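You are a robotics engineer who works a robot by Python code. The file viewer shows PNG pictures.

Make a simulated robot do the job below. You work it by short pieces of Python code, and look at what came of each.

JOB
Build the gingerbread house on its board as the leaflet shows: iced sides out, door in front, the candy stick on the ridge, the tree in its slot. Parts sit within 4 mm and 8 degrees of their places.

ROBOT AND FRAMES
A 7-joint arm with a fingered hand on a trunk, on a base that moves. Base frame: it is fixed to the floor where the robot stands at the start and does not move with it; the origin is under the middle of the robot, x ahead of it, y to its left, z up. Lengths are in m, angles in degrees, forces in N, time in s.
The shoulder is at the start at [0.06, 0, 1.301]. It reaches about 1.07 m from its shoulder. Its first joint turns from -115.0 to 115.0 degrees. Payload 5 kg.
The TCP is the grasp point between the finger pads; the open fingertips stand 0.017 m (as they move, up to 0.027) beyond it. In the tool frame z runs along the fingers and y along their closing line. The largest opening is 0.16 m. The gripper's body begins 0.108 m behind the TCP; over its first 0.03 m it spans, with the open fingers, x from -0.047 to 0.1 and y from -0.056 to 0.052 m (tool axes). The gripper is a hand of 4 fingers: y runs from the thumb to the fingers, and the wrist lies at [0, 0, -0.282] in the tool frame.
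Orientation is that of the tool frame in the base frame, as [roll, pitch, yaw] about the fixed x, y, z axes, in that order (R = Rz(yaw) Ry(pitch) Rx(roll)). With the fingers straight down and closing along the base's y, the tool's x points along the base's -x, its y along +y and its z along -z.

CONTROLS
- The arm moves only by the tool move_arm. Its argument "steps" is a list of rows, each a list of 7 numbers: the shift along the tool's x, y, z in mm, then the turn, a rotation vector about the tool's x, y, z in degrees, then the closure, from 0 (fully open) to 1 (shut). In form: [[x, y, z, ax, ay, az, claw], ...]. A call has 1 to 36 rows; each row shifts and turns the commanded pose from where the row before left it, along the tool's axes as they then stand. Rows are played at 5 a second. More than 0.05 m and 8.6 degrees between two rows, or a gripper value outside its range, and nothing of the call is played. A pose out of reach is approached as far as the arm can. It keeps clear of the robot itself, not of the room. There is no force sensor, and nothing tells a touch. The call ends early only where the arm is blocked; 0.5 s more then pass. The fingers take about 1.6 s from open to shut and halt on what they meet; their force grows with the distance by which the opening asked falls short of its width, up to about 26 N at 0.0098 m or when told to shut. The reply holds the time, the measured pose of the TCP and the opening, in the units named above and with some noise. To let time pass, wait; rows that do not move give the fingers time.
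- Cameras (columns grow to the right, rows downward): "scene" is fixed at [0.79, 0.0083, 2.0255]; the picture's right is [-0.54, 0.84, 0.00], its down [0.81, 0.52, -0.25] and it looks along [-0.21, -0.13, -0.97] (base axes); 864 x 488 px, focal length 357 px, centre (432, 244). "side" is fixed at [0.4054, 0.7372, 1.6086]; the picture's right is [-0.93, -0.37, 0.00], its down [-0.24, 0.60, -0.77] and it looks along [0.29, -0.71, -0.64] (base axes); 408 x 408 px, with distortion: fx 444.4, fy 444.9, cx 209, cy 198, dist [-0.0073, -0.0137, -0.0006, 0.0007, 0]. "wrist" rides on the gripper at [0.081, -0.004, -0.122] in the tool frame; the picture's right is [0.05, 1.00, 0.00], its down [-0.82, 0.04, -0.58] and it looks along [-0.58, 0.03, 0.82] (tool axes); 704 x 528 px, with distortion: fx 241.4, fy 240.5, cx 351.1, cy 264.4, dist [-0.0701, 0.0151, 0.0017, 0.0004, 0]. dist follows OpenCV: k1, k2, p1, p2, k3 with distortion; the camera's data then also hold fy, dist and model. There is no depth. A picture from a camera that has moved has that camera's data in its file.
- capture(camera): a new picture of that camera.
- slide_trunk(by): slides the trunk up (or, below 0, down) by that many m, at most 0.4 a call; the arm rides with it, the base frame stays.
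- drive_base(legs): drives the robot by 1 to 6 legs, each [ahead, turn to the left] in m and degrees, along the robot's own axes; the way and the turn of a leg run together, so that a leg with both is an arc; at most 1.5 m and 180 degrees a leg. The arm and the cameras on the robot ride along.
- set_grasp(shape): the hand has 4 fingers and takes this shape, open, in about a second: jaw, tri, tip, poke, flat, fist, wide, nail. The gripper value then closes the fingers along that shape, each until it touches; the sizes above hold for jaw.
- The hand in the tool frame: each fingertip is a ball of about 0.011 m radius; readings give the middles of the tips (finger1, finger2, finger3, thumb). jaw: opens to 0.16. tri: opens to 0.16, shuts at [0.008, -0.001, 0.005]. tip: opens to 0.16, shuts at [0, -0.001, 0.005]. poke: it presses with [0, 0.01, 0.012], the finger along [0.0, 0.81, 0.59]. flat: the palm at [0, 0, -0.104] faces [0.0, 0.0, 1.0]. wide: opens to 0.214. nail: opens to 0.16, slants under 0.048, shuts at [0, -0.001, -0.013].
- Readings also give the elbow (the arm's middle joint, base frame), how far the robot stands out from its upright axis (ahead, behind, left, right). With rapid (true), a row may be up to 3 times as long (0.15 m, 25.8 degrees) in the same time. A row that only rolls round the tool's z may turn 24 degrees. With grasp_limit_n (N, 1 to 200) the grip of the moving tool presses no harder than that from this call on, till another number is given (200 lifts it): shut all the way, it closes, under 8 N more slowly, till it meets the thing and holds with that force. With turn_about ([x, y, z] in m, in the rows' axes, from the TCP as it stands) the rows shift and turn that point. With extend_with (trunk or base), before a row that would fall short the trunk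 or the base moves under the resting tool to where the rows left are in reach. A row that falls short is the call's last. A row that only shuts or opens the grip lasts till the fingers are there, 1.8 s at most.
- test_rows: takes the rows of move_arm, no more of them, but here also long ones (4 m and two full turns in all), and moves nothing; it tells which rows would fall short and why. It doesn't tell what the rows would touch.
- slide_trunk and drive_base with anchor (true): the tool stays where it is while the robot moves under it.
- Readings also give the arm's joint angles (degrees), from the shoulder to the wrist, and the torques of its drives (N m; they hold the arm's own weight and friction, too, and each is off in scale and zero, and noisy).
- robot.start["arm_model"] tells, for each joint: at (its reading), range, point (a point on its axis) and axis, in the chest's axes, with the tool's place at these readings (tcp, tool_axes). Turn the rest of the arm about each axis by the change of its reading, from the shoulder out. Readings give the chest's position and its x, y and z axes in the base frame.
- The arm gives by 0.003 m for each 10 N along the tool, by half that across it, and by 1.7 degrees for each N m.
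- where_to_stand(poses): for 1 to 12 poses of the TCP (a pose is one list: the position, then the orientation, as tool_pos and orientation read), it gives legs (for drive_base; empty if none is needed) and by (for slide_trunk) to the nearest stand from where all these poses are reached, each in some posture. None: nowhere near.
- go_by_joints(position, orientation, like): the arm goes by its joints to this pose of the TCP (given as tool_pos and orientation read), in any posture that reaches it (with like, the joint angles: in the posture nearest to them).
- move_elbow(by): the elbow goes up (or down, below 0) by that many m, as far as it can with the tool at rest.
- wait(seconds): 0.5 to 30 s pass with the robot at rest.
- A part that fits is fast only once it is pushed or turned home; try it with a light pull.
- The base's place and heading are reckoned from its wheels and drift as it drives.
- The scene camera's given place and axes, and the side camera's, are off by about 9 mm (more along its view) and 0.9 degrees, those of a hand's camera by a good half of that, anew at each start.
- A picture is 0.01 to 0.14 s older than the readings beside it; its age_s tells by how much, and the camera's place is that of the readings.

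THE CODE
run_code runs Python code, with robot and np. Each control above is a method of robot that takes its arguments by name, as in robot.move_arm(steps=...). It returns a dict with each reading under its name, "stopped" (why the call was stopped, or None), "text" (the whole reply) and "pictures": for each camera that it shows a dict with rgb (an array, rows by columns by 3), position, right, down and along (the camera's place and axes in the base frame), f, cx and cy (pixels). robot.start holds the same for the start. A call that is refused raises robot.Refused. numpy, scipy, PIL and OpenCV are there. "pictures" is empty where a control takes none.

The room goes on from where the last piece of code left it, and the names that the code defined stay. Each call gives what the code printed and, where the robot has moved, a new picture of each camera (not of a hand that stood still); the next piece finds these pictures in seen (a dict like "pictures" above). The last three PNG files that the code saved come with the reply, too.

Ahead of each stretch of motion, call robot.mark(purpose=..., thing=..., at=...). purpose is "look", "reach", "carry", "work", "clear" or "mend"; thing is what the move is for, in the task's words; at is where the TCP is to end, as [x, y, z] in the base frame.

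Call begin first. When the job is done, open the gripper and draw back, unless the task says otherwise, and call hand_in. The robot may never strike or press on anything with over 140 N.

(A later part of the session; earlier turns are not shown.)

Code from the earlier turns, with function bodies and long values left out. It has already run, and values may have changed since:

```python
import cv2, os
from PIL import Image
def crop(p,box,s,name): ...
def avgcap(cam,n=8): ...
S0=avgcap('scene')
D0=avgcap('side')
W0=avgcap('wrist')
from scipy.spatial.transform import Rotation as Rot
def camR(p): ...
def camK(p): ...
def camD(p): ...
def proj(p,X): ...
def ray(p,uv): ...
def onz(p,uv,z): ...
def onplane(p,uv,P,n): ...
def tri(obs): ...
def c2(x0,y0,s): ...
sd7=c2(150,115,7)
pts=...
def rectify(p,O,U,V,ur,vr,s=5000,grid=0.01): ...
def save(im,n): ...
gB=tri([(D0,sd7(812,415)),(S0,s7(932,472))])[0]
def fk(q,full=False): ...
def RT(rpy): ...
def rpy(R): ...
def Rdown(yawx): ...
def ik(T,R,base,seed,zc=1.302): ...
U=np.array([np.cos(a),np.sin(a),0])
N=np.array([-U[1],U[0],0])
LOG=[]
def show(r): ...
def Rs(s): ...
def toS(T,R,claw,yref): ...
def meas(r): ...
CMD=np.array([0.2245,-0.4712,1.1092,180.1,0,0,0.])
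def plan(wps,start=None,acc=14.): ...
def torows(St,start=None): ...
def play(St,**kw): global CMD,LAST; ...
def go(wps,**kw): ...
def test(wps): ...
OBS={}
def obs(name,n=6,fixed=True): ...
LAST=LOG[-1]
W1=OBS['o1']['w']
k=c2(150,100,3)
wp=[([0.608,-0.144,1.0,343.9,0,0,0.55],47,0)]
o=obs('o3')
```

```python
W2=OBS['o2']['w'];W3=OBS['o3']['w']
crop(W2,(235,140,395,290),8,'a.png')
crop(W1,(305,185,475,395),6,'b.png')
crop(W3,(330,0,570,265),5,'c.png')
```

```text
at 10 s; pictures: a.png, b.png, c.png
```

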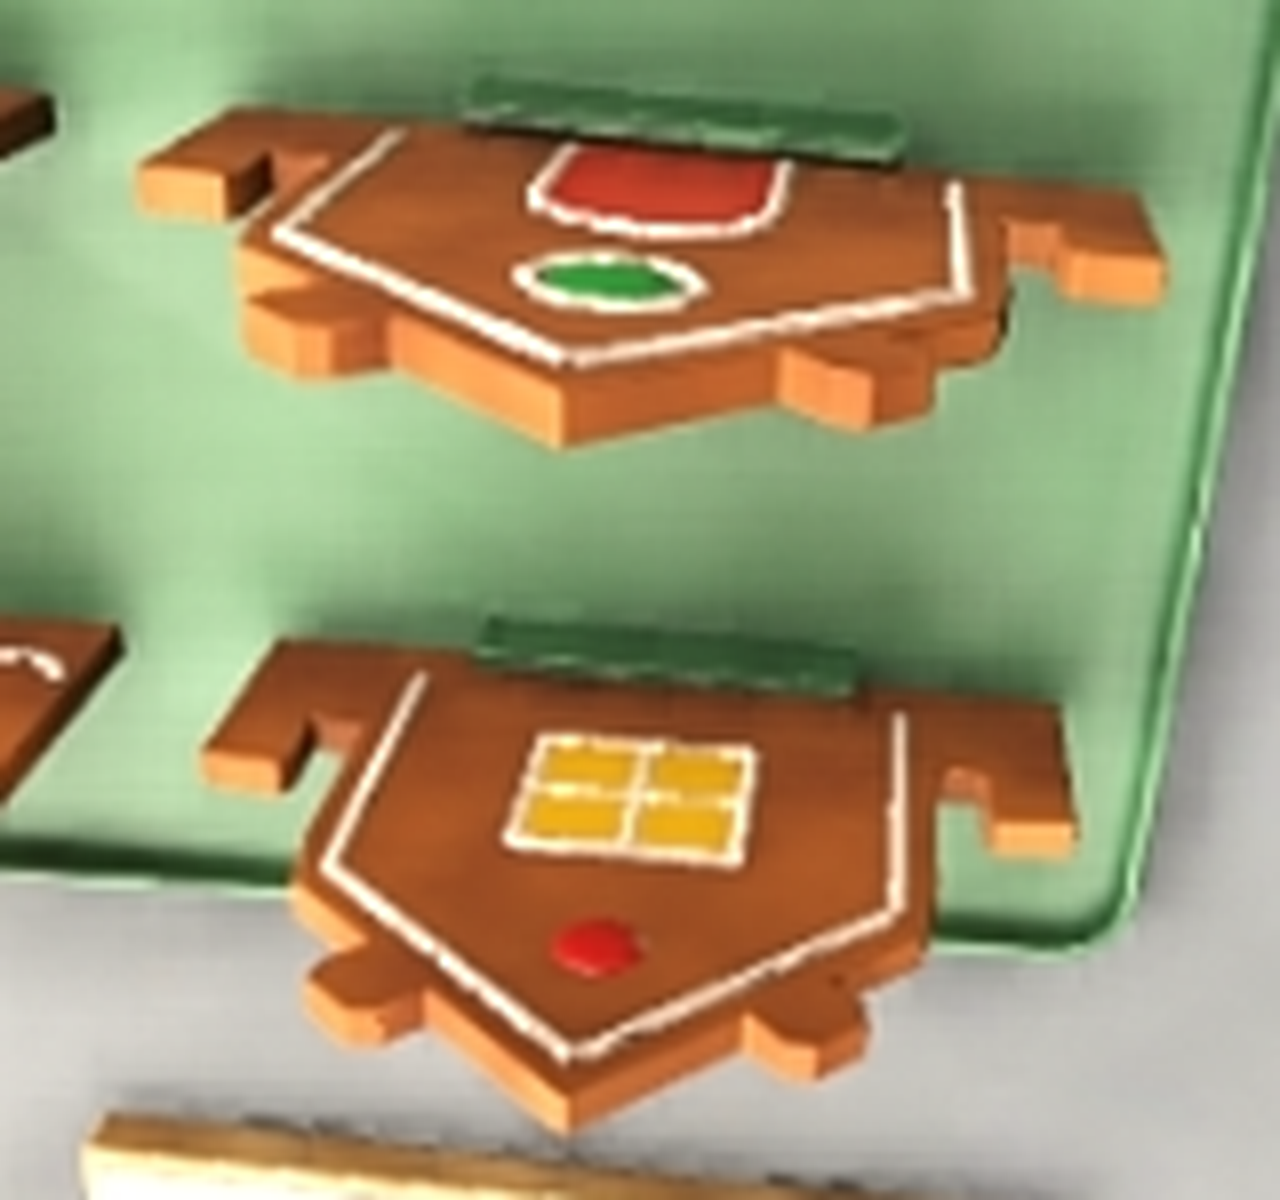

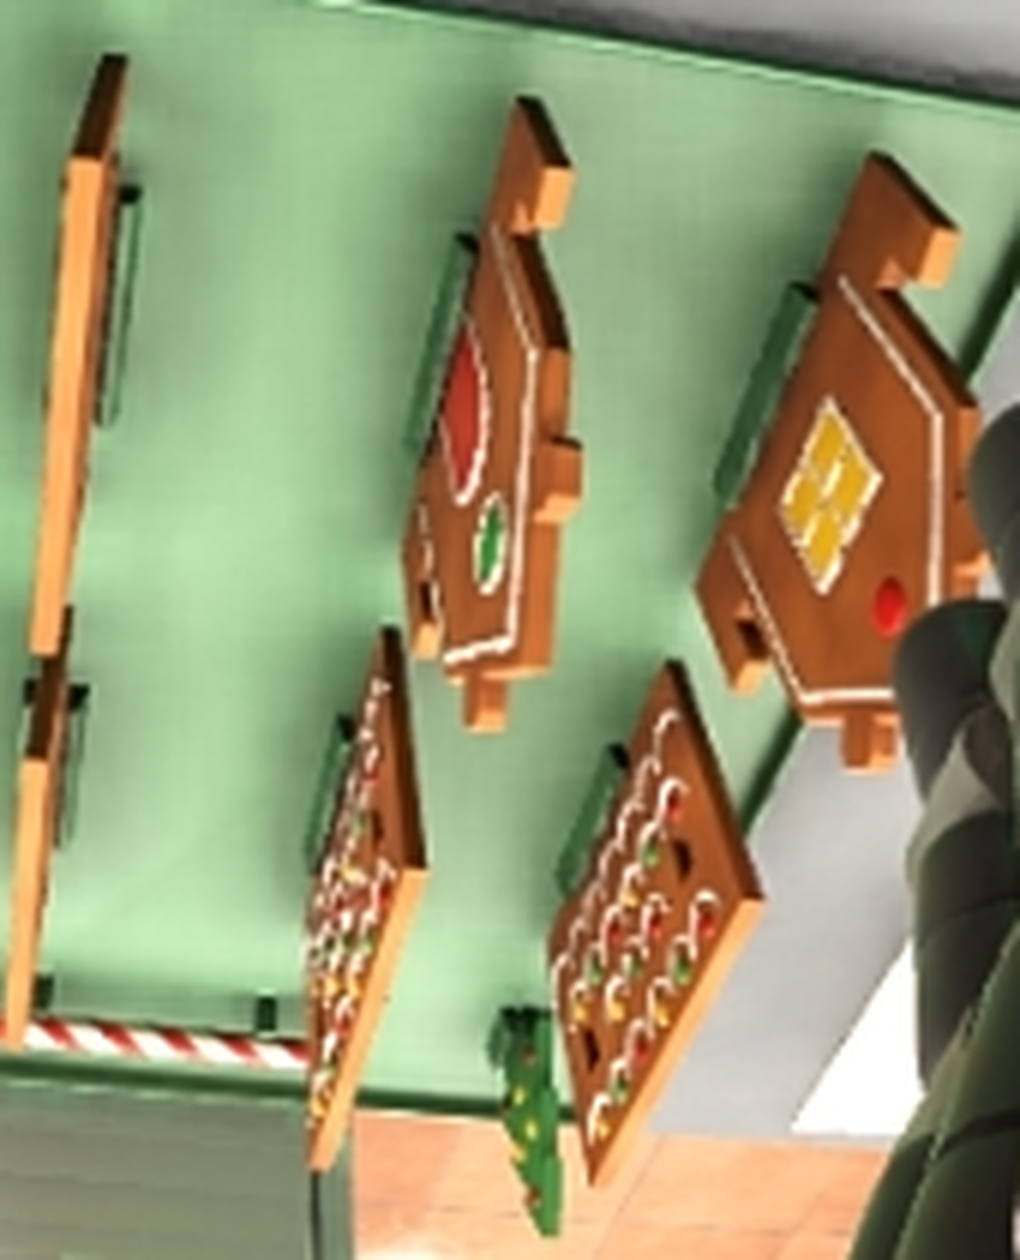

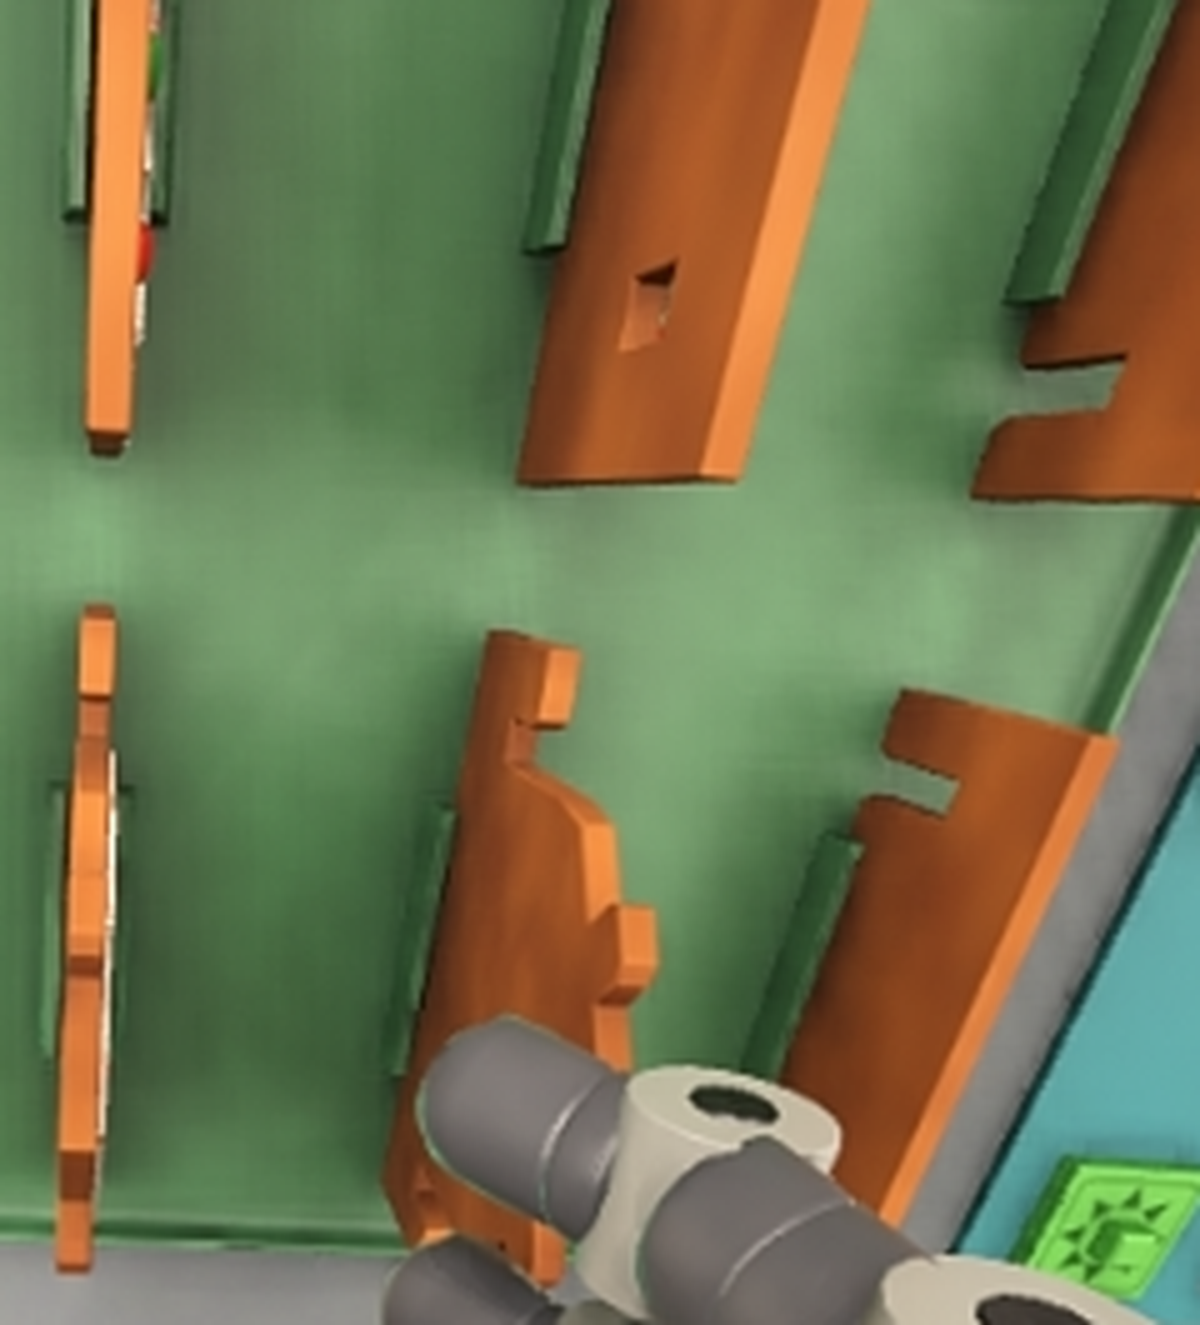

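```python
PR={};SG={}
def par(n,v,s): PR[n]=float(v);SG[n]=s
for n,v,s in [('t',8,2),('gw',76,5),('ge',48,5),('gs1',50,5),('gs2',61,5),('gs3',63,5),('gec',4,1),('gsb',33,5),('gh',85,6),('gp',135,6),('ta1',35,6),('ta2',50,6),('th',14,4),('tc',3,2),
 ('wl',70,5),('wh',70,5),('ws1',44,4),('ws2',56,4),('wsh',35,5),('wc',2,.5),('rl',76,5),('rh',100,5),('ru1',44,4),('ru2',56,4),('rv1',52,5),('rv2',71,5),
 ('ztray',803,10),('zb',811,10),('bA',110,4),('bB',140,4),('bx',706,20),('by',108,20),('byaw',-18.7,3),('hA',13,6),('hB',31,6),('sp',50,3),('gd',81.5,3),('gz',4,3),('tA',-75,6),('tB',-102,6),('td',21.5,3)]: par(n,v,s)
def UN(u,n): return u*U+n*N
for n,(u,v) in {'gB':(632,40),'gD':(632,-55),'wN':(632,-155),'rA':(812,42),'rB':(812,-55),'wF':(812,-155)}.items():
    X=UN(u,v);par(n+'.x',X[0],20);par(n+'.y',X[1],20);par(n+'.dz',0,.05);par(n+'.yaw',-16,3);par(n+'.lean',0,1);par(n+'.pit',0,.05)
for i in range(6):
    par('he%d'%i,0,[4,4,5,.5,.5,.5][i]);par('side%d'%i,0,[9,9,14,.9,.9,.9][i]);par('scene%d'%i,0,[9,9,14,.9,.9,.9][i])
def outline(kind,P):
    if kind=='g':
        s=np.array([P['gs1'],P['gh']-P['gp']]);s/=np.linalg.norm(s);n=np.array([-s[1],s[0]]);pk=np.array([0,P['gp']])
        tab=[pk+s*P['ta2'],pk+s*P['ta2']+n*(P['th']-P['tc']),pk+s*(P['ta2']-P['tc'])+n*P['th'],pk+s*(P['ta1']+P['tc'])+n*P['th'],pk+s*P['ta1']+n*(P['th']-P['tc']),pk+s*P['ta1']]
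        h=[(P['gw'],0),(P['gw'],P['ge']),(P['gs3'],P['ge']),(P['gs2'],P['ge']-P['gec']),(P['gs2'],P['gsb']),(P['gs1'],P['gsb']),(P['gs1'],P['gh'])]+[tuple(x) for x in tab]
        return [np.array(h+[(0,P['gp'])]+[(-a,b) for a,b in h[::-1]])]
    if kind=='w':
        c=P['wc'];h=[(P['ws1']-c,0),(P['ws1'],2*c),(P['ws1'],P['wsh']),(P['ws2'],P['wsh']),(P['ws2'],2*c),(P['ws2']+c,0),(P['wl'],0),(P['wl'],P['wh'])]
        return [np.array(h+[(-a,b) for a,b in h[::-1]])]
    if kind=='r':
        a,b,c,d=P['ru1'],P['ru2'],P['rv1'],P['rv2']
        return [np.array([(P['rl'],0),(P['rl'],P['rh']),(-P['rl'],P['rh']),(-P['rl'],0)]),np.array([(a,c),(a,d),(b,d),(b,c)]),np.array([(-b,c),(-b,d),(-a,d),(-a,c)])]
def Rz(a): return Rot.from_euler('z',a,degrees=True).as_matrix()
def pose(n,P):
    R=Rot.from_euler('ZXY',[P[n+'.yaw'],P[n+'.lean'],P[n+'.pit']],degrees=True).as_matrix()
    return R,np.array([P[n+'.x'],P[n+'.y'],P[ZREF.get(n,'ztray')]+P[n+'.dz']])/1000
ZREF={}
def lverts(kind,P):
    o=np.vstack(outline(kind,P));return np.vstack([np.c_[o[:,0],np.full(len(o),s*P['t']/2),o[:,1]] for s in(-1,1)])/1000
def verts(n,P):
    R,T=pose(n,P);return lverts(n[0],P)@R.T+T
def bpt(P,a,b,z): return (Rz(P['byaw'])@np.array([a,b,z])+[P['bx'],P['by'],P['zb']])/1000
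def bpts(P):
    d={}
    for n,sa,sb in(('farL',1,1),('farR',1,-1),('nearL',-1,1),('nearR',-1,-1)):
        d['b_'+n]=bpt(P,sa*P['bA'],sb*P['bB'],0);d['g_'+n]=bpt(P,P['hA']+sa*P['sp'],P['hB']+sb*P['gd'],P['gz'])
    d['t1']=bpt(P,P['tA'],P['tB']+P['td'],P['gz']);d['t2']=bpt(P,P['tA'],P['tB']-P['td'],P['gz']);return d
RC0=np.array([[0.0525,0.9986,0.0009],[-0.8167,0.0434,-0.5754],[-0.5747,0.0295,0.8178]]);u_,_,v_=np.linalg.svd(RC0);RC0=u_@v_;TC0=np.array([.0806,-.0044,-.1225])
VW={}
def addview(n,pic,kind):
    v={'pic':pic,'kind':kind}
    if kind=='w':
        Rt=camR(pic).T@RC0; v['Rt']=Rt; v['Tt']=pic['position']-Rt@TC0
        for i in range(6): par('%s:%d'%(n,i),0,[.5,.5,.5,.12,.12,.12][i])
    VW[n]=v
def rv(P,pre): return Rot.from_rotvec(np.radians([P[pre+'%d'%i] for i in(3,4,5)])).as_matrix(),np.array([P[pre+'%d'%i] for i in(0,1,2)])/1000
def toolpose(n,P):
    v=VW[n];dR,dT=rv(P,n+':');return dR@v['Rt'],v['Tt']+dT
def cam(n,P=None):
    P=P or PR;v=VW[n];p=dict(v['pic'])
    if v['kind']=='w':
        Rt,Tt=toolpose(n,P);dR,dT=rv(P,'he');R=dR@RC0@Rt.T;p['position']=Tt+Rt@(TC0+RC0.T@dT)
    else:
        dR,dT=rv(P,v['kind']);R0_=camR(p);R=dR@R0_;p['position']=p['position']+R0_.T@dT
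    p['right'],p['down'],p['along']=R;return p
for n in('o1','o2','o3'):
    addview(n,OBS[n]['w'],'w');r=OBS[n]['r'];print(n,(VW[n]['Tt']-r['tool_pos'])*1000,np.degrees(Rot.from_matrix(VW[n]['Rt']@RT(r['orientation']).T).as_rotvec()))
addview('D0',D0,'side');addview('S0',S0,'scene')
def blob(p,uv,r=6):
    x,y=int(round(uv[0])),int(round(uv[1]));x0=max(x-r,0);s=p['rgb'][y-r:y+r+1,x0:x+r+1].astype(float)
    bg=np.percentile(s[...,0],80);w=np.clip((bg-s[...,0])/(bg-np.percentile(s[...,0],6)),0,1)*((s[...,1]-s[...,0])>4);w[w<.2]=0
    yy,xx=np.mgrid[y-r:y+r+1,x0:x+r+1];return np.array([(w*xx).sum(),(w*yy).sum()])/w.sum()
PT=[] # view, key, uv, sigma
k3=c2(150,100,3);k2=c2(0,0,2);s8=c2(410,265,8)
for v,d,rr in [('o2',{'g_farR':k3(382,675),'g_nearR':k3(533,689),'g_farL':k3(390,811),'g_nearL':k3(516,822),'t1':k3(576,662),'t2':k3(585,613)},5),
 ('o3',{'g_farR':k2(316,232),'g_nearR':k2(365,402),'g_nearL':k2(129,387),'t1':k2(416,439),'t2':k2(480,443)},9),
 ('o1',{'g_nearL':(627.5,274)},6),
 ('D0',{k:v[0] for k,v in pts.items() if k[:2] in('g_','t1','t2')},4),('S0',{k:v[1] for k,v in pts.items() if k[:2] in('g_','t1','t2')},4)]:
    for kk,uv in d.items():
        b=blob(VW[v]['pic'],uv,rr);PT.append((v,kk,b,.3));print(v,kk,np.round(b-uv,1),end='; ')
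for kk in('b_farL','b_farR','b_nearL','b_nearR'): PT+=[('D0',kk,pts[kk][0],.6),('S0',kk,pts[kk][1],.6)]
PT+=[('o2','b_farR',k3(286,550),1),('o2','b_nearR',k3(653,589),1),('o3','b_farR',k2(473,125),1),('o3','b_nearR',k2(521,488),1)]
NG=27
def G(i,s): return i+(NG if s>0 else 0)
a8=c2(235,140,8);b6=c2(305,185,6);c5=c2(330,0,5)
for part,L in {'gB':[(0,-1,278,640),(26,-1,1060,706),(1,-1,202,750),(1,1,205,783),(25,-1,1077,824),(25,1,1074,856),(24,-1,988,820),(24,1,987,850),(2,-1,281,760),(2,1,281,791),(13,1,569,1133),(20,1,925,962),(6,1,294,912)],
 'gD':[(0,-1,232,108),(26,-1,1138,194),(1,-1,138,167),(1,1,138,211),(2,-1,224,177),(2,1,224,220),(25,-1,1166,261),(25,1,1162,304),(24,-1,1068,254),(24,1,1066,297),(13,1,563,450)]}.items():
    for i,s,x,y in L: PT.append(('o2',(part,G(i,s)),a8(x,y),.6))
PT+=[('o2',('rA',3),a8(112,622),.6),('o2',('rB',3),a8(48,96),.6),('o2',('rB',2),k3(161,208),.8),('o2',('rB',14),k3(163,228),.8)]
for part,L in {'gB':[(26,868,152),(25,936,229),(G(25,1),961,231),(0,696,588)],'gD':[(26,516,97),(25,546,167),(G(25,1),574,169),(G(13,1),551,668)],
 'wN':[(9,106,55),(25,127,57),(8,71,157),(24,100,158),(7,29,655),(23,54,657)],'wF':[(8,25,758),(24,47,759),(7,4,1050),(23,24,1052)],
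 'rB':[(3,382,627),(2,402,867),(14,427,869),(1,311,1167),(13,332,1170)],'rA':[(3,666,659),(2,744,898),(14,765,900),(1,590,1183)]}.items():
    for i,x,y in L: PT.append(('o1',(part,i),b6(x,y),.6))
for part,L in {'gB':[(G(1,1),80,616),(1,116,616),(G(25,1),56,1272),(25,89,1273),(G(13,1),61,1150),(13,96,1151)],'gD':[(G(0,1),488,632),(G(1,1),546,647),(1,581,651),(G(6,1),580,822),(6,613,825)],
 'rA':[(14,87,429),(2,130,431)],'rB':[(15,518,483),(14,699,476),(2,742,479)],'wN':[(22,901,690),(23,1088,735),(7,1117,740)],'wF':[(25,972,497)]}.items():
    for i,x,y in L: PT.append(('o3',(part,i),c5(x,y),.6))
PT+=[('D0',('rA',13),sd7(252,257),.7),('D0',('rA',14),sd7(558,394),.7),('D0',('rA',15),sd7(552,590),.7),('D0',('rB',13),sd7(398,157),.7),('D0',('rB',14),sd7(699,277),.7),('D0',('wF',23),sd7(554,116),.7),('D0',('wF',24),sd7(821,217),.7),('D0',('wN',24),sd7(1207,377),.7),('D0',('gB',G(26,1)),sd7(946,782),.7),('D0',('gD',G(26,1)),sd7(1074,648),.7)]
ED=[] # edge samples: dict(view, part, i, j, t, target, normal, sigma)
INHAND={}
def pverts(part,view,P):
    if part in INHAND:
        Rt,Tt=toolpose(view,P) if VW[view]['kind']=='w' else toolpose(VW[view]['tool'],P)
        R,T=INHAND[part](P);return (lverts(part[0],P)@R.T+T)@Rt.T+Tt
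    return verts(part,P)
def resid(P,pt,ed):
    C={};V={};B=bpts(P);out=[]
    def gv(part,v):
        k=(part,v if part in INHAND else '')
        if k not in V:V[k]=pverts(part,v,P)
        return V[k]
    byv={}
    for v,kk,uv,s in pt: byv.setdefault(v,[]).append((B[kk] if isinstance(kk,str) else gv(kk[0],v)[kk[1]],uv,s))
    for v,L in byv.items():
        C[v]=cam(v,P);out.append(((proj(C[v],[l[0] for l in L])-[l[1] for l in L])/np.array([l[2] for l in L])[:,None]).ravel())
    for e in ed:
        v=e['view']
        if v not in C:C[v]=cam(v,P)
        W=gv(e['part'],v);X=W[e['i']]*(1-e['t'][:,None])+W[e['j']]*e['t'][:,None]
        out.append(((proj(C[v],X)-e['uv'])*e['n']).sum(1)/e['s'])
    return np.concatenate(out)
P0_={}
def solve(names=None,pt=None,ed=None,it=6):
    pt=PT if pt is None else pt;ed=ED if ed is None else ed
    for k in PR:P0_.setdefault(k,PR[k])
    names=list(PR) if names is None else names
    sg=np.array([SG[k] for k in names]);x0=np.array([P0_[k] for k in names])
    for _ in range(it):
        r=resid(PR,pt,ed);J=np.zeros((len(r),len(names)))
        for i,k in enumerate(names):
            Q=dict(PR);Q[k]+=1e-3;J[:,i]=(resid(Q,pt,ed)-r)/1e-3
        x=np.array([PR[k] for k in names]);dx=np.zeros(len(x))
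        for _2 in range(6):
            w=1/(1+((r+J@dx)/(2.0 if _ else 20))**2)
            H=J.T@(J*w[:,None])+np.diag(1/sg**2);dx=-np.linalg.solve(H,J.T@(w*r)+(x-x0)/sg**2)
        for k,v in zip(names,x+dx):PR[k]=v
        if np.abs(dx).max()<.02:break
    r=resid(PR,pt,ed);SD.update(zip(names,np.sqrt(np.diag(np.linalg.inv(H)))));print('n',len(r),'rms',r.std(),'median',np.median(abs(r)))
SD={}
def pp(f): print('  '.join('%s=%.2f(%.2f)'%(k,PR[k],SD.get(k,0)) for k in PR if f(k)))
solve();pp(lambda k:True)
B=bpts(PR)
for v,kk,uv,s in PT:
    e=proj(cam(v),B[kk] if isinstance(kk,str) else verts(kk[0],PR)[kk[1]])[0]-uv
    if np.linalg.norm(e)>2*s:print(v,kk,e)
```

```text
o1 [1.5745 0.4122 0.2938] [-0.0625 -0.2843  0.0343]
o2 [-0.7439 -1.0401  0.6827] [ 0.303  -0.034   0.1094]
o3 [ 0.5331 -1.5483 -0.2611] [0.0675 0.0867 0.0065]
o2 g_farR [ 0.  -0.2]; o2 g_nearR [0.2 0.1]; o2 g_farL [-0.1  0.2]; o2 g_nearL [0.1 0.2]; o2 t1 [0.  0.4]; o2 t2 [0.1 0.3]; o3 g_farR [0.6 0.3]; o3 g_nearR [0.  0.1]; o3 g_nearL [0.4 0.1]; o3 t1 [0.5 0.3]; o3 t2 [-0.1  0.3]; o1 g_nearL [0.4 0. ]; D0 g_farL [0.2 0.2]; D0 g_farR [-0.1  0.4]; D0 g_nearR [0.  0.1]; D0 g_nearL [0.2 0.3]; D0 t1 [0.2 0.1]; D0 t2 [0.2 0. ]; S0 g_farL [-0.1  0. ]; S0 g_farR [-0. -0.]; S0 g_nearR [0.  0.1]; S0 g_nearL [0.2 0.1]; S0 t1 [-0.  0.]; S0 t2 [ 0.  -0.1]; n 242 rms 0.7255892409657863 median 0.28913740238600383
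t=6.44(0.20)  gw=75.13(0.46)  ge=46.85(0.74)  gs1=49.12(0.44)  gs2=61.00(5.00)  gs3=61.14(0.47)  gec=4.00(1.00)  gsb=33.00(5.00)  gh=84.66(1.06)  gp=133.54(1.14)  ta1=35.00(6.00)  ta2=50.00(6.00)  th=14.00(4.00)  tc=3.00(2.00)  wl=70.09(0.50)  wh=67.83(0.81)  ws1=44.00(4.00)  ws2=56.00(4.00)  wsh=35.00(5.00)  wc=2.00(0.50)  rl=75.25(0.74)  rh=98.19(0.86)  ru1=44.00(4.00)  ru2=56.00(4.00)  rv1=52.00(5.00)  rv2=71.00(5.00)  ztray=801.74(3.96)  zb=810.60(3.97)  bA=109.16(0.77)  bB=139.62(0.94)  bx=707.07(1.78)  by=113.44(1.99)  byaw=-18.22(0.29)  hA=4.49(0.53)  hB=35.76(0.60)  sp=50.23(0.32)  gd=81.62(0.49)  gz=6.42(0.91)  tA=-70.97(0.67)  tB=-97.70(0.81)  td=22.12(0.26)  gB.x=613.69(0.67)  gB.y=-134.02(0.71)  gB.dz=0.00(0.05)  gB.yaw=-15.64(0.32)  gB.lean=0.08(0.26)  gB.pit=0.00(0.05)  gD.x=587.95(0.60)  gD.y=-225.85(0.63)  gD.dz=-0.00(0.05)  gD.yaw=-15.57(0.31)  gD.lean=-0.14(0.26)  gD.pit=-0.00(0.05)  wN.x=559.79(0.87)  wN.y=-326.94(1.07)  wN.dz=0.00(0.05)  wN.yaw=-15.78(0.40)  wN.lean=0.18(0.49)  wN.pit=-0.00(0.05)  rA.x=786.81(1.64)  rA.y=-183.43(1.59)  rA.dz=-0.00(0.05)  rA.yaw=-15.75(0.54)  rA.lean=-0.26(0.45)  rA.pit=-0.00(0.05)  rB.x=761.48(1.60)  rB.y=-274.40(1.43)  rB.dz=0.00(0.05)  rB.yaw=-15.47(0.44)  rB.lean=0.10(0.32)  rB.pit=-0.00(0.05)  wF.x=733.79(1.72)  wF.y=-376.49(1.76)  wF.dz=-0.00(0.05)  wF.yaw=-15.59(0.50)  wF.lean=-0.33(0.72)  wF.pit=-0.00(0.05)  he0=-0.17(0.89)  side0=2.19(5.61)  scene0=0.84(8.01)  he1=-4.66(2.18)  side1=2.39(4.94)  scene1=1.08(7.95)  he2=-5.90(2.99)  side2=7.35(6.43)  scene2=-8.48(7.36)  he3=-0.50(0.11)  side3=0.16(0.22)  scene3=0.47(0.38)  he4=-0.08(0.17)  side4=0.32(0.27)  scene4=-0.16(0.37)  he5=-0.14(0.23)  side5=-0.18(0.26)  scene5=0.31(0.34)  o1:0=-0.08(0.47)  o1:1=0.06(0.47)  o1:2=0.03(0.45)  o1:3=-0.02(0.10)  o1:4=0.03(0.10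)  o1:5=-0.00(0.09)  o2:0=0.11(0.44)  o2:1=-0.02(0.43)  o2:2=0.15(0.42)  o2:3=0.00(0.10)  o2:4=0.01(0.10)  o2:5=0.00(0.08)  o3:0=-0.01(0.47)  o3:1=-0.05(0.47)  o3:2=-0.18(0.42)  o3:3=-0.02(0.10)  o3:4=0.02(0.11)  o3:5=-0.01(0.09)
o3 ('gB', 52) [ 1.0601 -3.383 ]
o3 ('gB', 25) [-0.6964 -3.4007]
at 10 s; pictures: none, as the robot has not moved
```

```python
RC0=np.array([[0.0525,0.9987,0.0009],[-0.8157,0.0433,-0.5768],[-0.5761,0.0296,0.8168]]);u_,_,v_=np.linalg.svd(RC0);RC0=u_@v_;TC0=np.array([.0808,-.0044,-.1225])
def campose(pic):
    Rt=camR(pic).T@RC0;return pic['position']-Rt@TC0,Rt
def fkpose(r):
    T,R=fk(np.array(r['joint angles']));Rc=np.array(r['chest axes']).T;return Rc@T+r['chest position'],Rc@R
for n in('o0','o1','o2','o3'):
    o=OBS[n];c=o['cmd'];f=lambda s:np.round(np.r_[(s-c)[:3]*1000,(s-c)[3:6]],2)
    print(n,'cam',f(toS(*campose(o['w']),0,c[3])),'tool',f(toS(o['r']['tool_pos'],RT(o['r']['orientation']),0,c[3])),'fk',f(toS(*fkpose(o['r']),0,c[3])))
def toolcam(P):
    p=dict(W0);dR,dT=rv(P,'he');p['position']=TC0+RC0.T@dT;p['right'],p['down'],p['along']=dR@RC0;return p
def circ(p,C,r):
    d=np.array(C)-p['position'];L=np.linalg.norm(d);d/=L;a=np.cross(d,[0.1,.2,1]);a/=np.linalg.norm(a);b=np.cross(d,a);th=np.linspace(0,2*np.pi,60)
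    al=np.arcsin(r/L);return proj(p,p['position']+d*np.cos(al)+np.sin(al)*(np.outer(np.cos(th),a)+np.outer(np.sin(th),b)))
def overlay(pic,box,s,lines=(),dots=(),col=(0,255,255)):
    im=np.array(Image.fromarray(pic['rgb']).crop(box).resize((int((box[2]-box[0])*s),int((box[3]-box[1])*s)),Image.LANCZOS))
    f=lambda L:np.round(((np.array(L)-box[:2]+.5)*s-.5)*16).astype(np.int32)
    for L in lines:
        if np.abs(L).max()<5000: cv2.polylines(im,[f(L)],False,col,1,cv2.LINE_AA,4)
    for d in dots: cv2.circle(im,tuple(int(v) for v in f(d)),24,(255,0,255),-1,cv2.LINE_AA,4)
    return im
tc=toolcam(PR)
save(np.vstack([overlay(OBS[n]['w'],(170,190,540,330),4,[circ(tc,t,.011) for t in OBS[n]['r']['fingertips']]) for n in('o2','o3')]),'a.png')
```

```text
o0 cam [ 1.1  -0.25 -0.99  0.04 -0.03  0.28] tool [ 0.9 -0.5 -0.1  0.   0.   0.3] fk [ 0.94  0.12 -0.6   0.02  0.02  0.3 ]
o1 cam [-1.04  0.6  -1.75  0.14 -0.08  0.11] tool [-2.6  0.2 -1.9  0.1 -0.1  0.3] fk [-2.48  0.72 -1.95  0.19 -0.13  0.2 ]
o2 cam [-2.53 -1.35 -0.96  0.11 -0.23  0.2 ] tool [-1.8 -0.3 -1.5 -0.  -0.2  0.4] fk [-1.84 -0.5  -1.61  0.21 -0.14  0.28]
o3 cam [-2.55 -2.14 -2.    0.31 -0.15 -0.2 ] tool [-3.1 -0.6 -1.6  0.3 -0.2 -0.2] fk [-2.61 -1.63 -2.33  0.19 -0.22 -0.14]
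at 10 s; pictures: a.png
```

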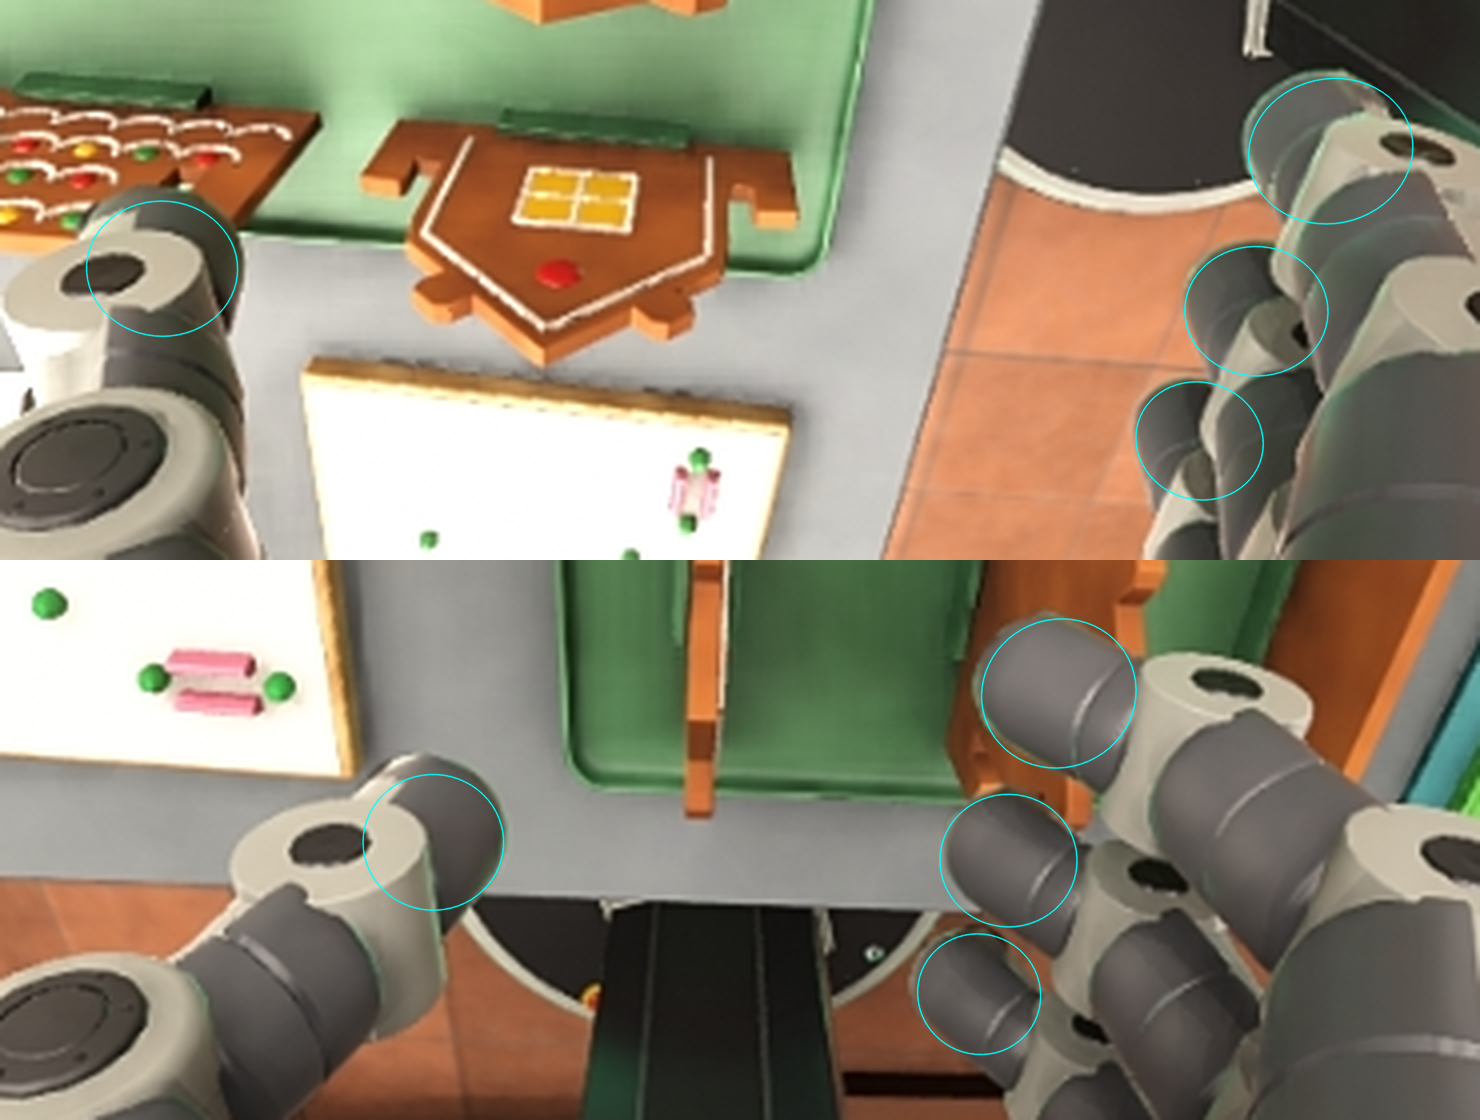

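```python
from scipy.ndimage import map_coordinates, gaussian_filter1d
from matplotlib.path import Path as MPath
def fused(o):
    L=[campose(o['w']),(np.array(o['r']['tool_pos']),RT(o['r']['orientation'])),fkpose(o['r'])]
    return np.mean([l[0] for l in L],0),Rot.from_matrix(np.array([l[1] for l in L])).mean().as_matrix()
def addobs(n):
    o=OBS[n];T,R=fused(o);VW[n]={'pic':o['w'],'kind':'w','Rt':R,'Tt':T,'tips':np.array(o['r']['fingertips'])}
    for i in range(6): par('%s:%d'%(n,i),0,[.45,.45,.45,.08,.08,.08][i])
    for c in('side','scene'):
        if c in o: VW[n+c]={'pic':o[c],'kind':c,'tool':n}
for n in('o1','o2','o3'):addobs(n)
def edgesearch(img,uv,nr,rad,thr=6):
    s=np.arange(-rad-1.5,rad+1.51,.25);tg=np.c_[-nr[:,1],nr[:,0]];acc=0
    for a in(-.8,0,.8):
        X=uv[:,None,:]+s[None,:,None]*nr[:,None,:]+a*tg[:,None,:]
        acc=acc+np.stack([map_coordinates(img[...,c].astype(float),[X[...,1],X[...,0]],order=1,mode='nearest') for c in range(3)],-1)/3
    g=np.linalg.norm(gaussian_filter1d(acc,2.0,axis=1,order=1),axis=2)*4
    pk=(g[:,1:-1]>=g[:,:-2])&(g[:,1:-1]>g[:,2:])&(abs(s[1:-1])<=rad)[None]
    sc_=np.where(pk,g[:,1:-1]*np.exp(-.5*(s[1:-1]/(rad*.6))**2),0);i=sc_.argmax(1)+1;k=np.arange(len(uv))
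    den=g[k,i-1]-2*g[k,i]+g[k,i+1];off=s[i]+.25*.5*(g[k,i-1]-g[k,i+1])/np.where(abs(den)<1e-9,-1,den)
    ok=(sc_.max(1)>0)&(g[k,i]>thr)
    return uv+off[:,None]*nr,ok,acc[k,np.clip(i-6,0,len(s)-1)],acc[k,np.clip(i+6,0,len(s)-1)]
def inpoly(o,q):
    m=np.zeros(len(q),bool)
    for L in o:
        x,y=q[:,0:1],q[:,1:2];a=L;b=np.roll(L,-1,0);dy=np.where(abs(b[:,1]-a[:,1])<1e-12,1e-12,b[:,1]-a[:,1])
        m^=(((a[:,1]>y)!=(b[:,1]>y))&(x<(b[:,0]-a[:,0])*(y-a[:,1])/dy+a[:,0])).sum(1)%2==1
    return m
def ppose(part,view,P):
    if part in INHAND:
        Rt,Tt=toolpose(view,P) if VW[view]['kind']=='w' else toolpose(VW[view]['tool'],P)
        R,T=INHAND[part](P);return Rt@R,Rt@T+Tt
    return pose(part,P)
def occluded(X,C,parts,view):
    m=np.zeros(len(X),bool);d=C-X;d/=np.linalg.norm(d,axis=1)[:,None]
    for n in parts:
        R,T=ppose(n,view,PR);x=(X-T)@R*1000;dd=d@R;o=outline(n[0],PR);h=PR['t']/2-.15
        dn=np.where(abs(dd[:,1])<1e-6,1e-6,dd[:,1]);t1=(-h-x[:,1])/dn;t2=(h-x[:,1])/dn;lo=np.maximum(np.minimum(t1,t2),1.0);hi=np.minimum(np.maximum(t1,t2),np.minimum(lo+200,np.linalg.norm(C-X,axis=1)*1000))
        for f in np.linspace(0,1,25):
            q=x+dd*(lo+(hi-lo)*f)[:,None];m|=(hi>lo)&inpoly(o,q[:,[0,2]])&inpoly(o,q[:,[0,2]]+[.2,.2])&inpoly(o,q[:,[0,2]]-[.2,.2])
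    return m
def edges(kind):
    o=outline(kind,PR);n=sum(len(x) for x in o);E=[];k=0
    for L in o:
        for i in range(len(L)):
            a,b=k+i,k+(i+1)%len(L);E+=[(a,b),(a+n,b+n),(a,a+n)]
        k+=len(L)
    return E
def handcaps(view):
    tp=VW[view]['tips'] if VW[view]['kind']=='w' else VW[VW[view]['tool']]['tips'];L=[]
    for i,t in enumerate(tp):
        sg=-1 if i==3 else 1;kn=np.array([t[0],sg*.036,-.112]);j=np.array([t[0],sg*(.057+.07*(abs(t[1])-.011)),-.062]);m=(j+t)/2+[0,sg*.002,.002]
        L+=[(kn,j,.017),(j,m,.0165),(m,t,.0145 if i==3 else .0125)]
    return L+[(np.array([0,0,-.17]),np.array([0,0,-.5]),.06)]*(VW[view]['kind']!='w')+[(np.array([x,-.03,-.14]),np.array([x,.03,-.14]),.033) for x in(-.02,.02)]
def handocc(X,C,view):
    if VW[view]['kind']!='w' and 'tool' not in VW[view]: return np.zeros(len(X),bool)
    Rt,Tt=toolpose(view if VW[view]['kind']=='w' else VW[view]['tool'],PR);x=(X-Tt)@Rt;c=(C-Tt)@Rt;m=np.zeros(len(X),bool);d=x-c;L=np.linalg.norm(d,axis=1);d/=L[:,None]
    for a,b,r in handcaps(view):
        for f in np.linspace(0,1,8):
            p=a+(b-a)*f-c;t=np.clip(d@p,0,L);m|=np.linalg.norm(p-d*t[:,None],axis=1)<r
    return m
def vissamples(view,part,parts,step=2.5):
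    p=cam(view);W=pverts(part,view,PR);I=[];J=[];Tt=[];uvv=proj(p,W);front=(W-p['position'])@p['along']>.03
    for a,b in edges(part[0]):
        if not(front[a] and front[b]):continue
        l=np.linalg.norm(uvv[a]-uvv[b])
        if l<4 or l>1500:continue
        n=int(max(1,min((l-3)/step,30)));t=(1.5+(np.arange(n)+.5)/n*(l-3))/l;I+=[a]*n;J+=[b]*n;Tt+=list(t)
    I=np.array(I,int);J=np.array(J,int);t=np.array(Tt)
    if not len(I):return I,J,t,np.zeros((0,2)),np.zeros((0,2))
    X=W[I]*(1-t[:,None])+W[J]*t[:,None];uv=proj(p,X);tg=proj(p,X+(W[J]-W[I])*1e-3)-uv;tg/=np.linalg.norm(tg,axis=1)[:,None];nr=np.c_[-tg[:,1],tg[:,0]]
    h,w=p['rgb'].shape[:2];ok=(uv[:,0]>4)&(uv[:,0]<w-5)&(uv[:,1]>4)&(uv[:,1]<h-5)&~occluded(X,p['position'],parts,view)&~handocc(X,p['position'],view)
    return I[ok],J[ok],t[ok],uv[ok],nr[ok]
def brown(c): return (c[:,0]>c[:,1]*1.18)&(c[:,1]>c[:,2]*1.1)
def sample(view,parts,rad=2.0,allparts=None,sig=.7):
    out=[]
    for part in parts:
        I,J,t,uv,nr=vissamples(view,part,allparts or parts)
        if not len(I):continue
        q,ok,ca,cb=edgesearch(VW[view]['pic']['rgb'],uv,nr,rad);ok&=brown(ca)|brown(cb)
        W=lverts(part[0],PR);X=W[I]*(1-t[:,None])+W[J]*t[:,None];ok&=~((X[:,2]<.014)&(abs(X[:,0])<.045)&(part not in INHAND))
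        if ok.any(): out.append(dict(view=view,part=part,i=I[ok],j=J[ok],t=t[ok],uv=q[ok],n=nr[ok],s=sig*np.where(brown(ca)&brown(cb),1.5,1)[ok]))
    return out
def drawv(view,parts,box,s,extra=(),dots=()):
    L=list(extra)
    for part in parts:
        I,J,t,uv,nr=vissamples(view,part,parts,1.5);tg=np.c_[nr[:,1],-nr[:,0]]
        L+=[np.array([a-.4*b,a+.4*b]) for a,b in zip(uv,tg)]
    return overlay(VW[view]['pic'],box,s,L,dots)
par('rf',11,.4);par('rt',13,.7);TIP=[]
for n,rngs in {'o2':[(150,260),(150,260),(150,260),(250,370)],'o3':[(110,260),(110,260),(110,260),(260,390)]}.items():
    for i,t in enumerate(VW[n]['tips']):
        c=circ(tc,t,.013 if i==3 else .0113);m=c.mean(0);nr=(c-m)/np.linalg.norm(c-m,axis=1)[:,None];an=np.degrees(np.arctan2(nr[:,1],nr[:,0]))
        k=((an-rngs[i][0])%360)<(rngs[i][1]-rngs[i][0]);q,ok,_,_=edgesearch(VW[n]['pic']['rgb'],c[k],nr[k],2.5)
        TIP.append((n,i,q[ok]))
        for a in range(3):par('tip%s%d%d'%(n,i,a),0,.4)
TIPR=[(n,i,ray(dict(W0,right=[1,0,0],down=[0,1,0],along=[0,0,1]),q)) for n,i,q in TIP]
_res0=resid
def resid(P,pt,ed):
    out=[_res0(P,pt,ed)]
    if USETIP:
        p=toolcam(P);Rc=np.array([p['right'],p['down'],p['along']])
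        for n,i,d in TIPR:
            c=Rc@(VW[n]['tips'][i]+np.array([P['tip%s%d%d'%(n,i,a)] for a in range(3)])/1000-p['position']);out.append((np.linalg.norm(np.cross(d,c),axis=1)*1000-P['rt' if i==3 else 'rf'])/.6)
    return np.concatenate(out)
USETIP=True
ALL=['gB','gD','wN','wF','rA','rB']
PT=[x for x in PT if not(x[0]=='o3' and x[1] in(('gB',52),('gB',25)))]
solve()
import time;t0=time.time()
for rad in(3,2,1.5):
    ED=sum([sample(v,ALL,rad) for v in('o1','o2','o3')],[])+sample('D0',ALL,min(rad,1.5),sig=1.0);solve(it=3)
print(time.time()-t0);pp(lambda k:not k.startswith('tip') and not k.endswith(('dz','pit')))
save(drawv('o2',ALL,(235,140,395,290),8),'a.png');save(drawv('o3',ALL,(330,0,570,265),5),'b.png');save(drawv('D0',ALL,(170,120,330,235),8),'c.png')
```

```text
Traceback (most recent call last):
  File "code15", line 2, in <module>
    from matplotlib.path import Path as MPath
ModuleNotFoundError: No module named 'matplotlib'
at 10 s; pictures: none, as the robot has not moved
```

```python
from scipy.ndimage import map_coordinates, gaussian_filter1d
def fused(o):
    L=[campose(o['w']),(np.array(o['r']['tool_pos']),RT(o['r']['orientation'])),fkpose(o['r'])]
    return np.mean([l[0] for l in L],0),Rot.from_matrix(np.array([l[1] for l in L])).mean().as_matrix()
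def addobs(n):
    o=OBS[n];T,R=fused(o);VW[n]={'pic':o['w'],'kind':'w','Rt':R,'Tt':T,'tips':np.array(o['r']['fingertips'])}
    for i in range(6): par('%s:%d'%(n,i),0,[.45,.45,.45,.08,.08,.08][i])
    for c in('side','scene'):
        if c in o: VW[n+c]={'pic':o[c],'kind':c,'tool':n}
for n in('o1','o2','o3'):addobs(n)
def edgesearch(img,uv,nr,rad,thr=6):
    s=np.arange(-rad-1.5,rad+1.51,.25);tg=np.c_[-nr[:,1],nr[:,0]];acc=0
    for a in(-.8,0,.8):
        X=uv[:,None,:]+s[None,:,None]*nr[:,None,:]+a*tg[:,None,:]
        acc=acc+np.stack([map_coordinates(img[...,c].astype(float),[X[...,1],X[...,0]],order=1,mode='nearest') for c in range(3)],-1)/3
    g=np.linalg.norm(gaussian_filter1d(acc,2.0,axis=1,order=1),axis=2)*4
    pk=(g[:,1:-1]>=g[:,:-2])&(g[:,1:-1]>g[:,2:])&(abs(s[1:-1])<=rad)[None]
    sc_=np.where(pk,g[:,1:-1]*np.exp(-.5*(s[1:-1]/(rad*.6))**2),0);i=sc_.argmax(1)+1;k=np.arange(len(uv))
    den=g[k,i-1]-2*g[k,i]+g[k,i+1];off=s[i]+.25*.5*(g[k,i-1]-g[k,i+1])/np.where(abs(den)<1e-9,-1,den)
    ok=(sc_.max(1)>0)&(g[k,i]>thr)
    return uv+off[:,None]*nr,ok,acc[k,np.clip(i-6,0,len(s)-1)],acc[k,np.clip(i+6,0,len(s)-1)]
def inpoly(o,q):
    m=np.zeros(len(q),bool)
    for L in o:
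        x,y=q[:,0:1],q[:,1:2];a=L;b=np.roll(L,-1,0);dy=np.where(abs(b[:,1]-a[:,1])<1e-12,1e-12,b[:,1]-a[:,1])
        m^=(((a[:,1]>y)!=(b[:,1]>y))&(x<(b[:,0]-a[:,0])*(y-a[:,1])/dy+a[:,0])).sum(1)%2==1
    return m
def ppose(part,view,P):
    if part in INHAND:
        Rt,Tt=toolpose(view,P) if VW[view]['kind']=='w' else toolpose(VW[view]['tool'],P)
        R,T=INHAND[part](P);return Rt@R,Rt@T+Tt
    return pose(part,P)
def occluded(X,C,parts,view):
    m=np.zeros(len(X),bool);d=C-X;d/=np.linalg.norm(d,axis=1)[:,None]
    for n in parts:
        R,T=ppose(n,view,PR);x=(X-T)@R*1000;dd=d@R;o=outline(n[0],PR);h=PR['t']/2-.15
        dn=np.where(abs(dd[:,1])<1e-6,1e-6,dd[:,1]);t1=(-h-x[:,1])/dn;t2=(h-x[:,1])/dn;lo=np.maximum(np.minimum(t1,t2),1.0);hi=np.minimum(np.maximum(t1,t2),np.minimum(lo+200,np.linalg.norm(C-X,axis=1)*1000))
        for f in np.linspace(0,1,25):
            q=x+dd*(lo+(hi-lo)*f)[:,None];m|=(hi>lo)&inpoly(o,q[:,[0,2]]+[.2,.13])&inpoly(o,q[:,[0,2]]-[.2,.13])
    return m
def edges(kind):
    o=outline(kind,PR);n=sum(len(x) for x in o);E=[];k=0
    for L in o:
        for i in range(len(L)):
            a,b=k+i,k+(i+1)%len(L);E+=[(a,b),(a+n,b+n),(a,a+n)]
        k+=len(L)
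    return E
def handcaps(view):
    tp=VW[view]['tips'] if VW[view]['kind']=='w' else VW[VW[view]['tool']]['tips'];L=[]
    for i,t in enumerate(tp):
        sg=-1 if i==3 else 1;kn=np.array([t[0],sg*.036,-.112]);j=np.array([t[0],sg*(.057+.07*(abs(t[1])-.011)),-.062]);m=(j+t)/2+[0,sg*.002,.002]
        L+=[(kn,j,.017),(j,m,.0165),(m,t,.0145 if i==3 else .0125)]
    return L+[(np.array([0,0,-.17]),np.array([0,0,-.5]),.06)]*(VW[view]['kind']!='w')+[(np.array([x,-.03,-.14]),np.array([x,.03,-.14]),.033) for x in(-.02,.02)]
def handocc(X,C,view):
    if VW[view]['kind']!='w' and 'tool' not in VW[view]: return np.zeros(len(X),bool)
    Rt,Tt=toolpose(view if VW[view]['kind']=='w' else VW[view]['tool'],PR);x=(X-Tt)@Rt;c=(C-Tt)@Rt;m=np.zeros(len(X),bool);d=x-c;L=np.linalg.norm(d,axis=1);d/=L[:,None]
    for a,b,r in handcaps(view):
        for f in np.linspace(0,1,8):
            p=a+(b-a)*f-c;t=np.clip(d@p,0,L);m|=np.linalg.norm(p-d*t[:,None],axis=1)<r
    return m
def vissamples(view,part,parts,step=2.5):
    p=cam(view);W=pverts(part,view,PR);I=[];J=[];Tt=[];uvv=proj(p,W);front=(W-p['position'])@p['along']>.03
    for a,b in edges(part[0]):
        if not(front[a] and front[b]):continue
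        l=np.linalg.norm(uvv[a]-uvv[b])
        if l<4 or l>1500:continue
        n=int(max(1,min((l-3)/step,30 if step>2 else 150)));t=(1.5+(np.arange(n)+.5)/n*(l-3))/l;I+=[a]*n;J+=[b]*n;Tt+=list(t)
    I=np.array(I,int);J=np.array(J,int);t=np.array(Tt)
    if not len(I):return I,J,t,np.zeros((0,2)),np.zeros((0,2))
    X=W[I]*(1-t[:,None])+W[J]*t[:,None];uv=proj(p,X);tg=proj(p,X+(W[J]-W[I])*1e-3)-uv;tg/=np.linalg.norm(tg,axis=1)[:,None];nr=np.c_[-tg[:,1],tg[:,0]]
    h,w=p['rgb'].shape[:2];ok=(uv[:,0]>4)&(uv[:,0]<w-5)&(uv[:,1]>4)&(uv[:,1]<h-5)&~occluded(X,p['position'],parts,view)&~handocc(X,p['position'],view)
    return I[ok],J[ok],t[ok],uv[ok],nr[ok]
def brown(c): return (c[:,0]>c[:,1]*1.18)&(c[:,1]>c[:,2]*1.1)
def sample(view,parts,rad=2.0,allparts=None,sig=.7):
    out=[]
    for part in parts:
        I,J,t,uv,nr=vissamples(view,part,allparts or parts)
        if not len(I):continue
        q,ok,ca,cb=edgesearch(VW[view]['pic']['rgb'],uv,nr,rad);ok&=brown(ca)|brown(cb)
        W=lverts(part[0],PR);X=W[I]*(1-t[:,None])+W[J]*t[:,None];ok&=~((X[:,2]<.014)&(abs(X[:,0])<.045)&(part not in INHAND))
        if ok.any(): out.append(dict(view=view,part=part,i=I[ok],j=J[ok],t=t[ok],uv=q[ok],n=nr[ok],s=sig*np.where(brown(ca)&brown(cb),1.5,1)[ok]))
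    return out
def drawv(view,parts,box,s,extra=(),dots=()):
    L=list(extra)
    for part in parts:
        I,J,t,uv,nr=vissamples(view,part,parts,1.5);tg=np.c_[nr[:,1],-nr[:,0]]
        L+=[np.array([a-.4*b,a+.4*b]) for a,b in zip(uv,tg)]
    return overlay(VW[view]['pic'],box,s,L,dots)
par('rf',11,.4);par('rt',13,.7);TIP=[]
for n,rngs in {'o2':[(150,260),(150,260),(150,260),(250,370)],'o3':[(110,260),(110,260),(110,260),(260,390)]}.items():
    for i,t in enumerate(VW[n]['tips']):
        c=circ(tc,t,.013 if i==3 else .0113);m=c.mean(0);nr=(c-m)/np.linalg.norm(c-m,axis=1)[:,None];an=np.degrees(np.arctan2(nr[:,1],nr[:,0]))
        k=((an-rngs[i][0])%360)<(rngs[i][1]-rngs[i][0]);q,ok,_,_=edgesearch(VW[n]['pic']['rgb'],c[k],nr[k],2.5)
        TIP.append((n,i,q[ok]))
        for a in range(3):par('tip%s%d%d'%(n,i,a),0,.4)
TIPR=[(n,i,ray(dict(W0,right=[1,0,0],down=[0,1,0],along=[0,0,1]),q)) for n,i,q in TIP]
_res0=resid
def resid(P,pt,ed):
    out=[_res0(P,pt,ed)]
    if USETIP:
        p=toolcam(P);Rc=np.array([p['right'],p['down'],p['along']])
        for n,i,d in TIPR:
            c=Rc@(VW[n]['tips'][i]+np.array([P['tip%s%d%d'%(n,i,a)] for a in range(3)])/1000-p['position']);out.append((np.linalg.norm(np.cross(d,c),axis=1)*1000-P['rt' if i==3 else 'rf'])/.6)
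    return np.concatenate(out)
USETIP=True
ALL=['gB','gD','wN','wF','rA','rB']
PT=[x for x in PT if not(x[0]=='o3' and x[1] in(('gB',52),('gB',25)))]
solve()
import time;t0=time.time()
for rad in(3,2,1.5):
    ED=sum([sample(v,ALL,rad) for v in('o1','o2','o3')],[])+sample('D0',ALL,min(rad,1.5),sig=1.0);solve(it=3)
print(time.time()-t0);pp(lambda k:not k.startswith('tip') and not k.endswith(('dz','pit')))
save(drawv('o2',ALL,(235,140,395,290),8),'a.png');save(drawv('o3',ALL,(330,0,570,265),5),'b.png');save(drawv('D0',ALL,(170,120,330,235),8),'c.png')
```

```text
n 401 rms 0.5370603682216527 median 0.305847287912305
n 2507 rms 0.7354353133946614 median 0.25542228866536715
n 2564 rms 0.5709378493412983 median 0.22971417667792315
n 2551 rms 0.5010386467087727 median 0.20603069797156218
14.609635829925537
t=6.59(0.05)  gw=74.45(0.23)  ge=47.56(0.41)  gs1=49.89(0.19)  gs2=59.93(0.38)  gs3=60.57(0.29)  gec=3.83(0.92)  gsb=31.11(0.75)  gh=83.45(0.51)  gp=133.58(0.59)  ta1=32.67(0.29)  ta2=46.05(0.40)  th=12.42(0.25)  tc=0.63(0.30)  wl=69.70(0.22)  wh=68.87(0.37)  ws1=45.55(0.23)  ws2=54.02(0.26)  wsh=34.96(0.59)  wc=2.06(0.47)  rl=75.22(0.28)  rh=98.71(0.43)  ru1=44.20(0.43)  ru2=55.00(0.48)  rv1=49.70(0.76)  rv2=69.76(0.89)  ztray=803.21(0.88)  zb=813.14(1.24)  bA=108.20(0.57)  bB=138.57(0.68)  bx=706.19(1.02)  by=111.14(1.27)  byaw=-18.35(0.18)  hA=4.51(0.52)  hB=35.55(0.57)  sp=49.80(0.21)  gd=81.05(0.30)  gz=6.47(0.90)  tA=-70.32(0.57)  tB=-96.84(0.66)  td=21.95(0.24)  gB.x=612.99(0.39)  gB.y=-133.90(0.48)  gB.yaw=-15.90(0.18)  gB.lean=0.08(0.12)  gD.x=587.08(0.37)  gD.y=-225.05(0.36)  gD.yaw=-15.81(0.17)  gD.lean=0.09(0.09)  wN.x=558.75(0.53)  wN.y=-325.72(0.49)  wN.yaw=-15.92(0.17)  wN.lean=-0.02(0.16)  rA.x=785.33(0.78)  rA.y=-183.01(0.80)  rA.yaw=-15.80(0.19)  rA.lean=0.07(0.16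)  rB.x=759.10(0.80)  rB.y=-273.77(0.70)  rB.yaw=-15.77(0.17)  rB.lean=0.11(0.11)  wF.x=730.89(0.91)  wF.y=-374.47(0.74)  wF.yaw=-15.83(0.17)  wF.lean=0.06(0.12)  he0=1.00(0.46)  side0=-0.80(3.51)  scene0=1.06(8.00)  he1=-4.35(0.28)  side1=1.13(3.05)  scene1=1.38(7.92)  he2=-5.23(0.53)  side2=16.81(3.51)  scene2=-2.01(5.30)  he3=-0.35(0.06)  side3=0.14(0.14)  scene3=0.43(0.38)  he4=0.04(0.10)  side4=0.10(0.17)  scene4=-0.15(0.37)  he5=-0.27(0.13)  side5=-0.12(0.15)  scene5=0.19(0.26)  o1:0=0.01(0.40)  o1:1=0.51(0.35)  o1:2=0.16(0.34)  o1:3=-0.00(0.07)  o1:4=0.03(0.07)  o1:5=0.02(0.05)  o2:0=-0.14(0.33)  o2:1=-0.50(0.31)  o2:2=-0.05(0.30)  o2:3=0.03(0.06)  o2:4=0.02(0.06)  o2:5=-0.01(0.05)  o3:0=0.14(0.41)  o3:1=-0.01(0.36)  o3:2=-0.10(0.33)  o3:3=0.02(0.07)  o3:4=0.00(0.07)  o3:5=0.02(0.05)  rf=10.85(0.15)  rt=12.93(0.36)
at 10 s; pictures: a.png, b.png, c.png
```

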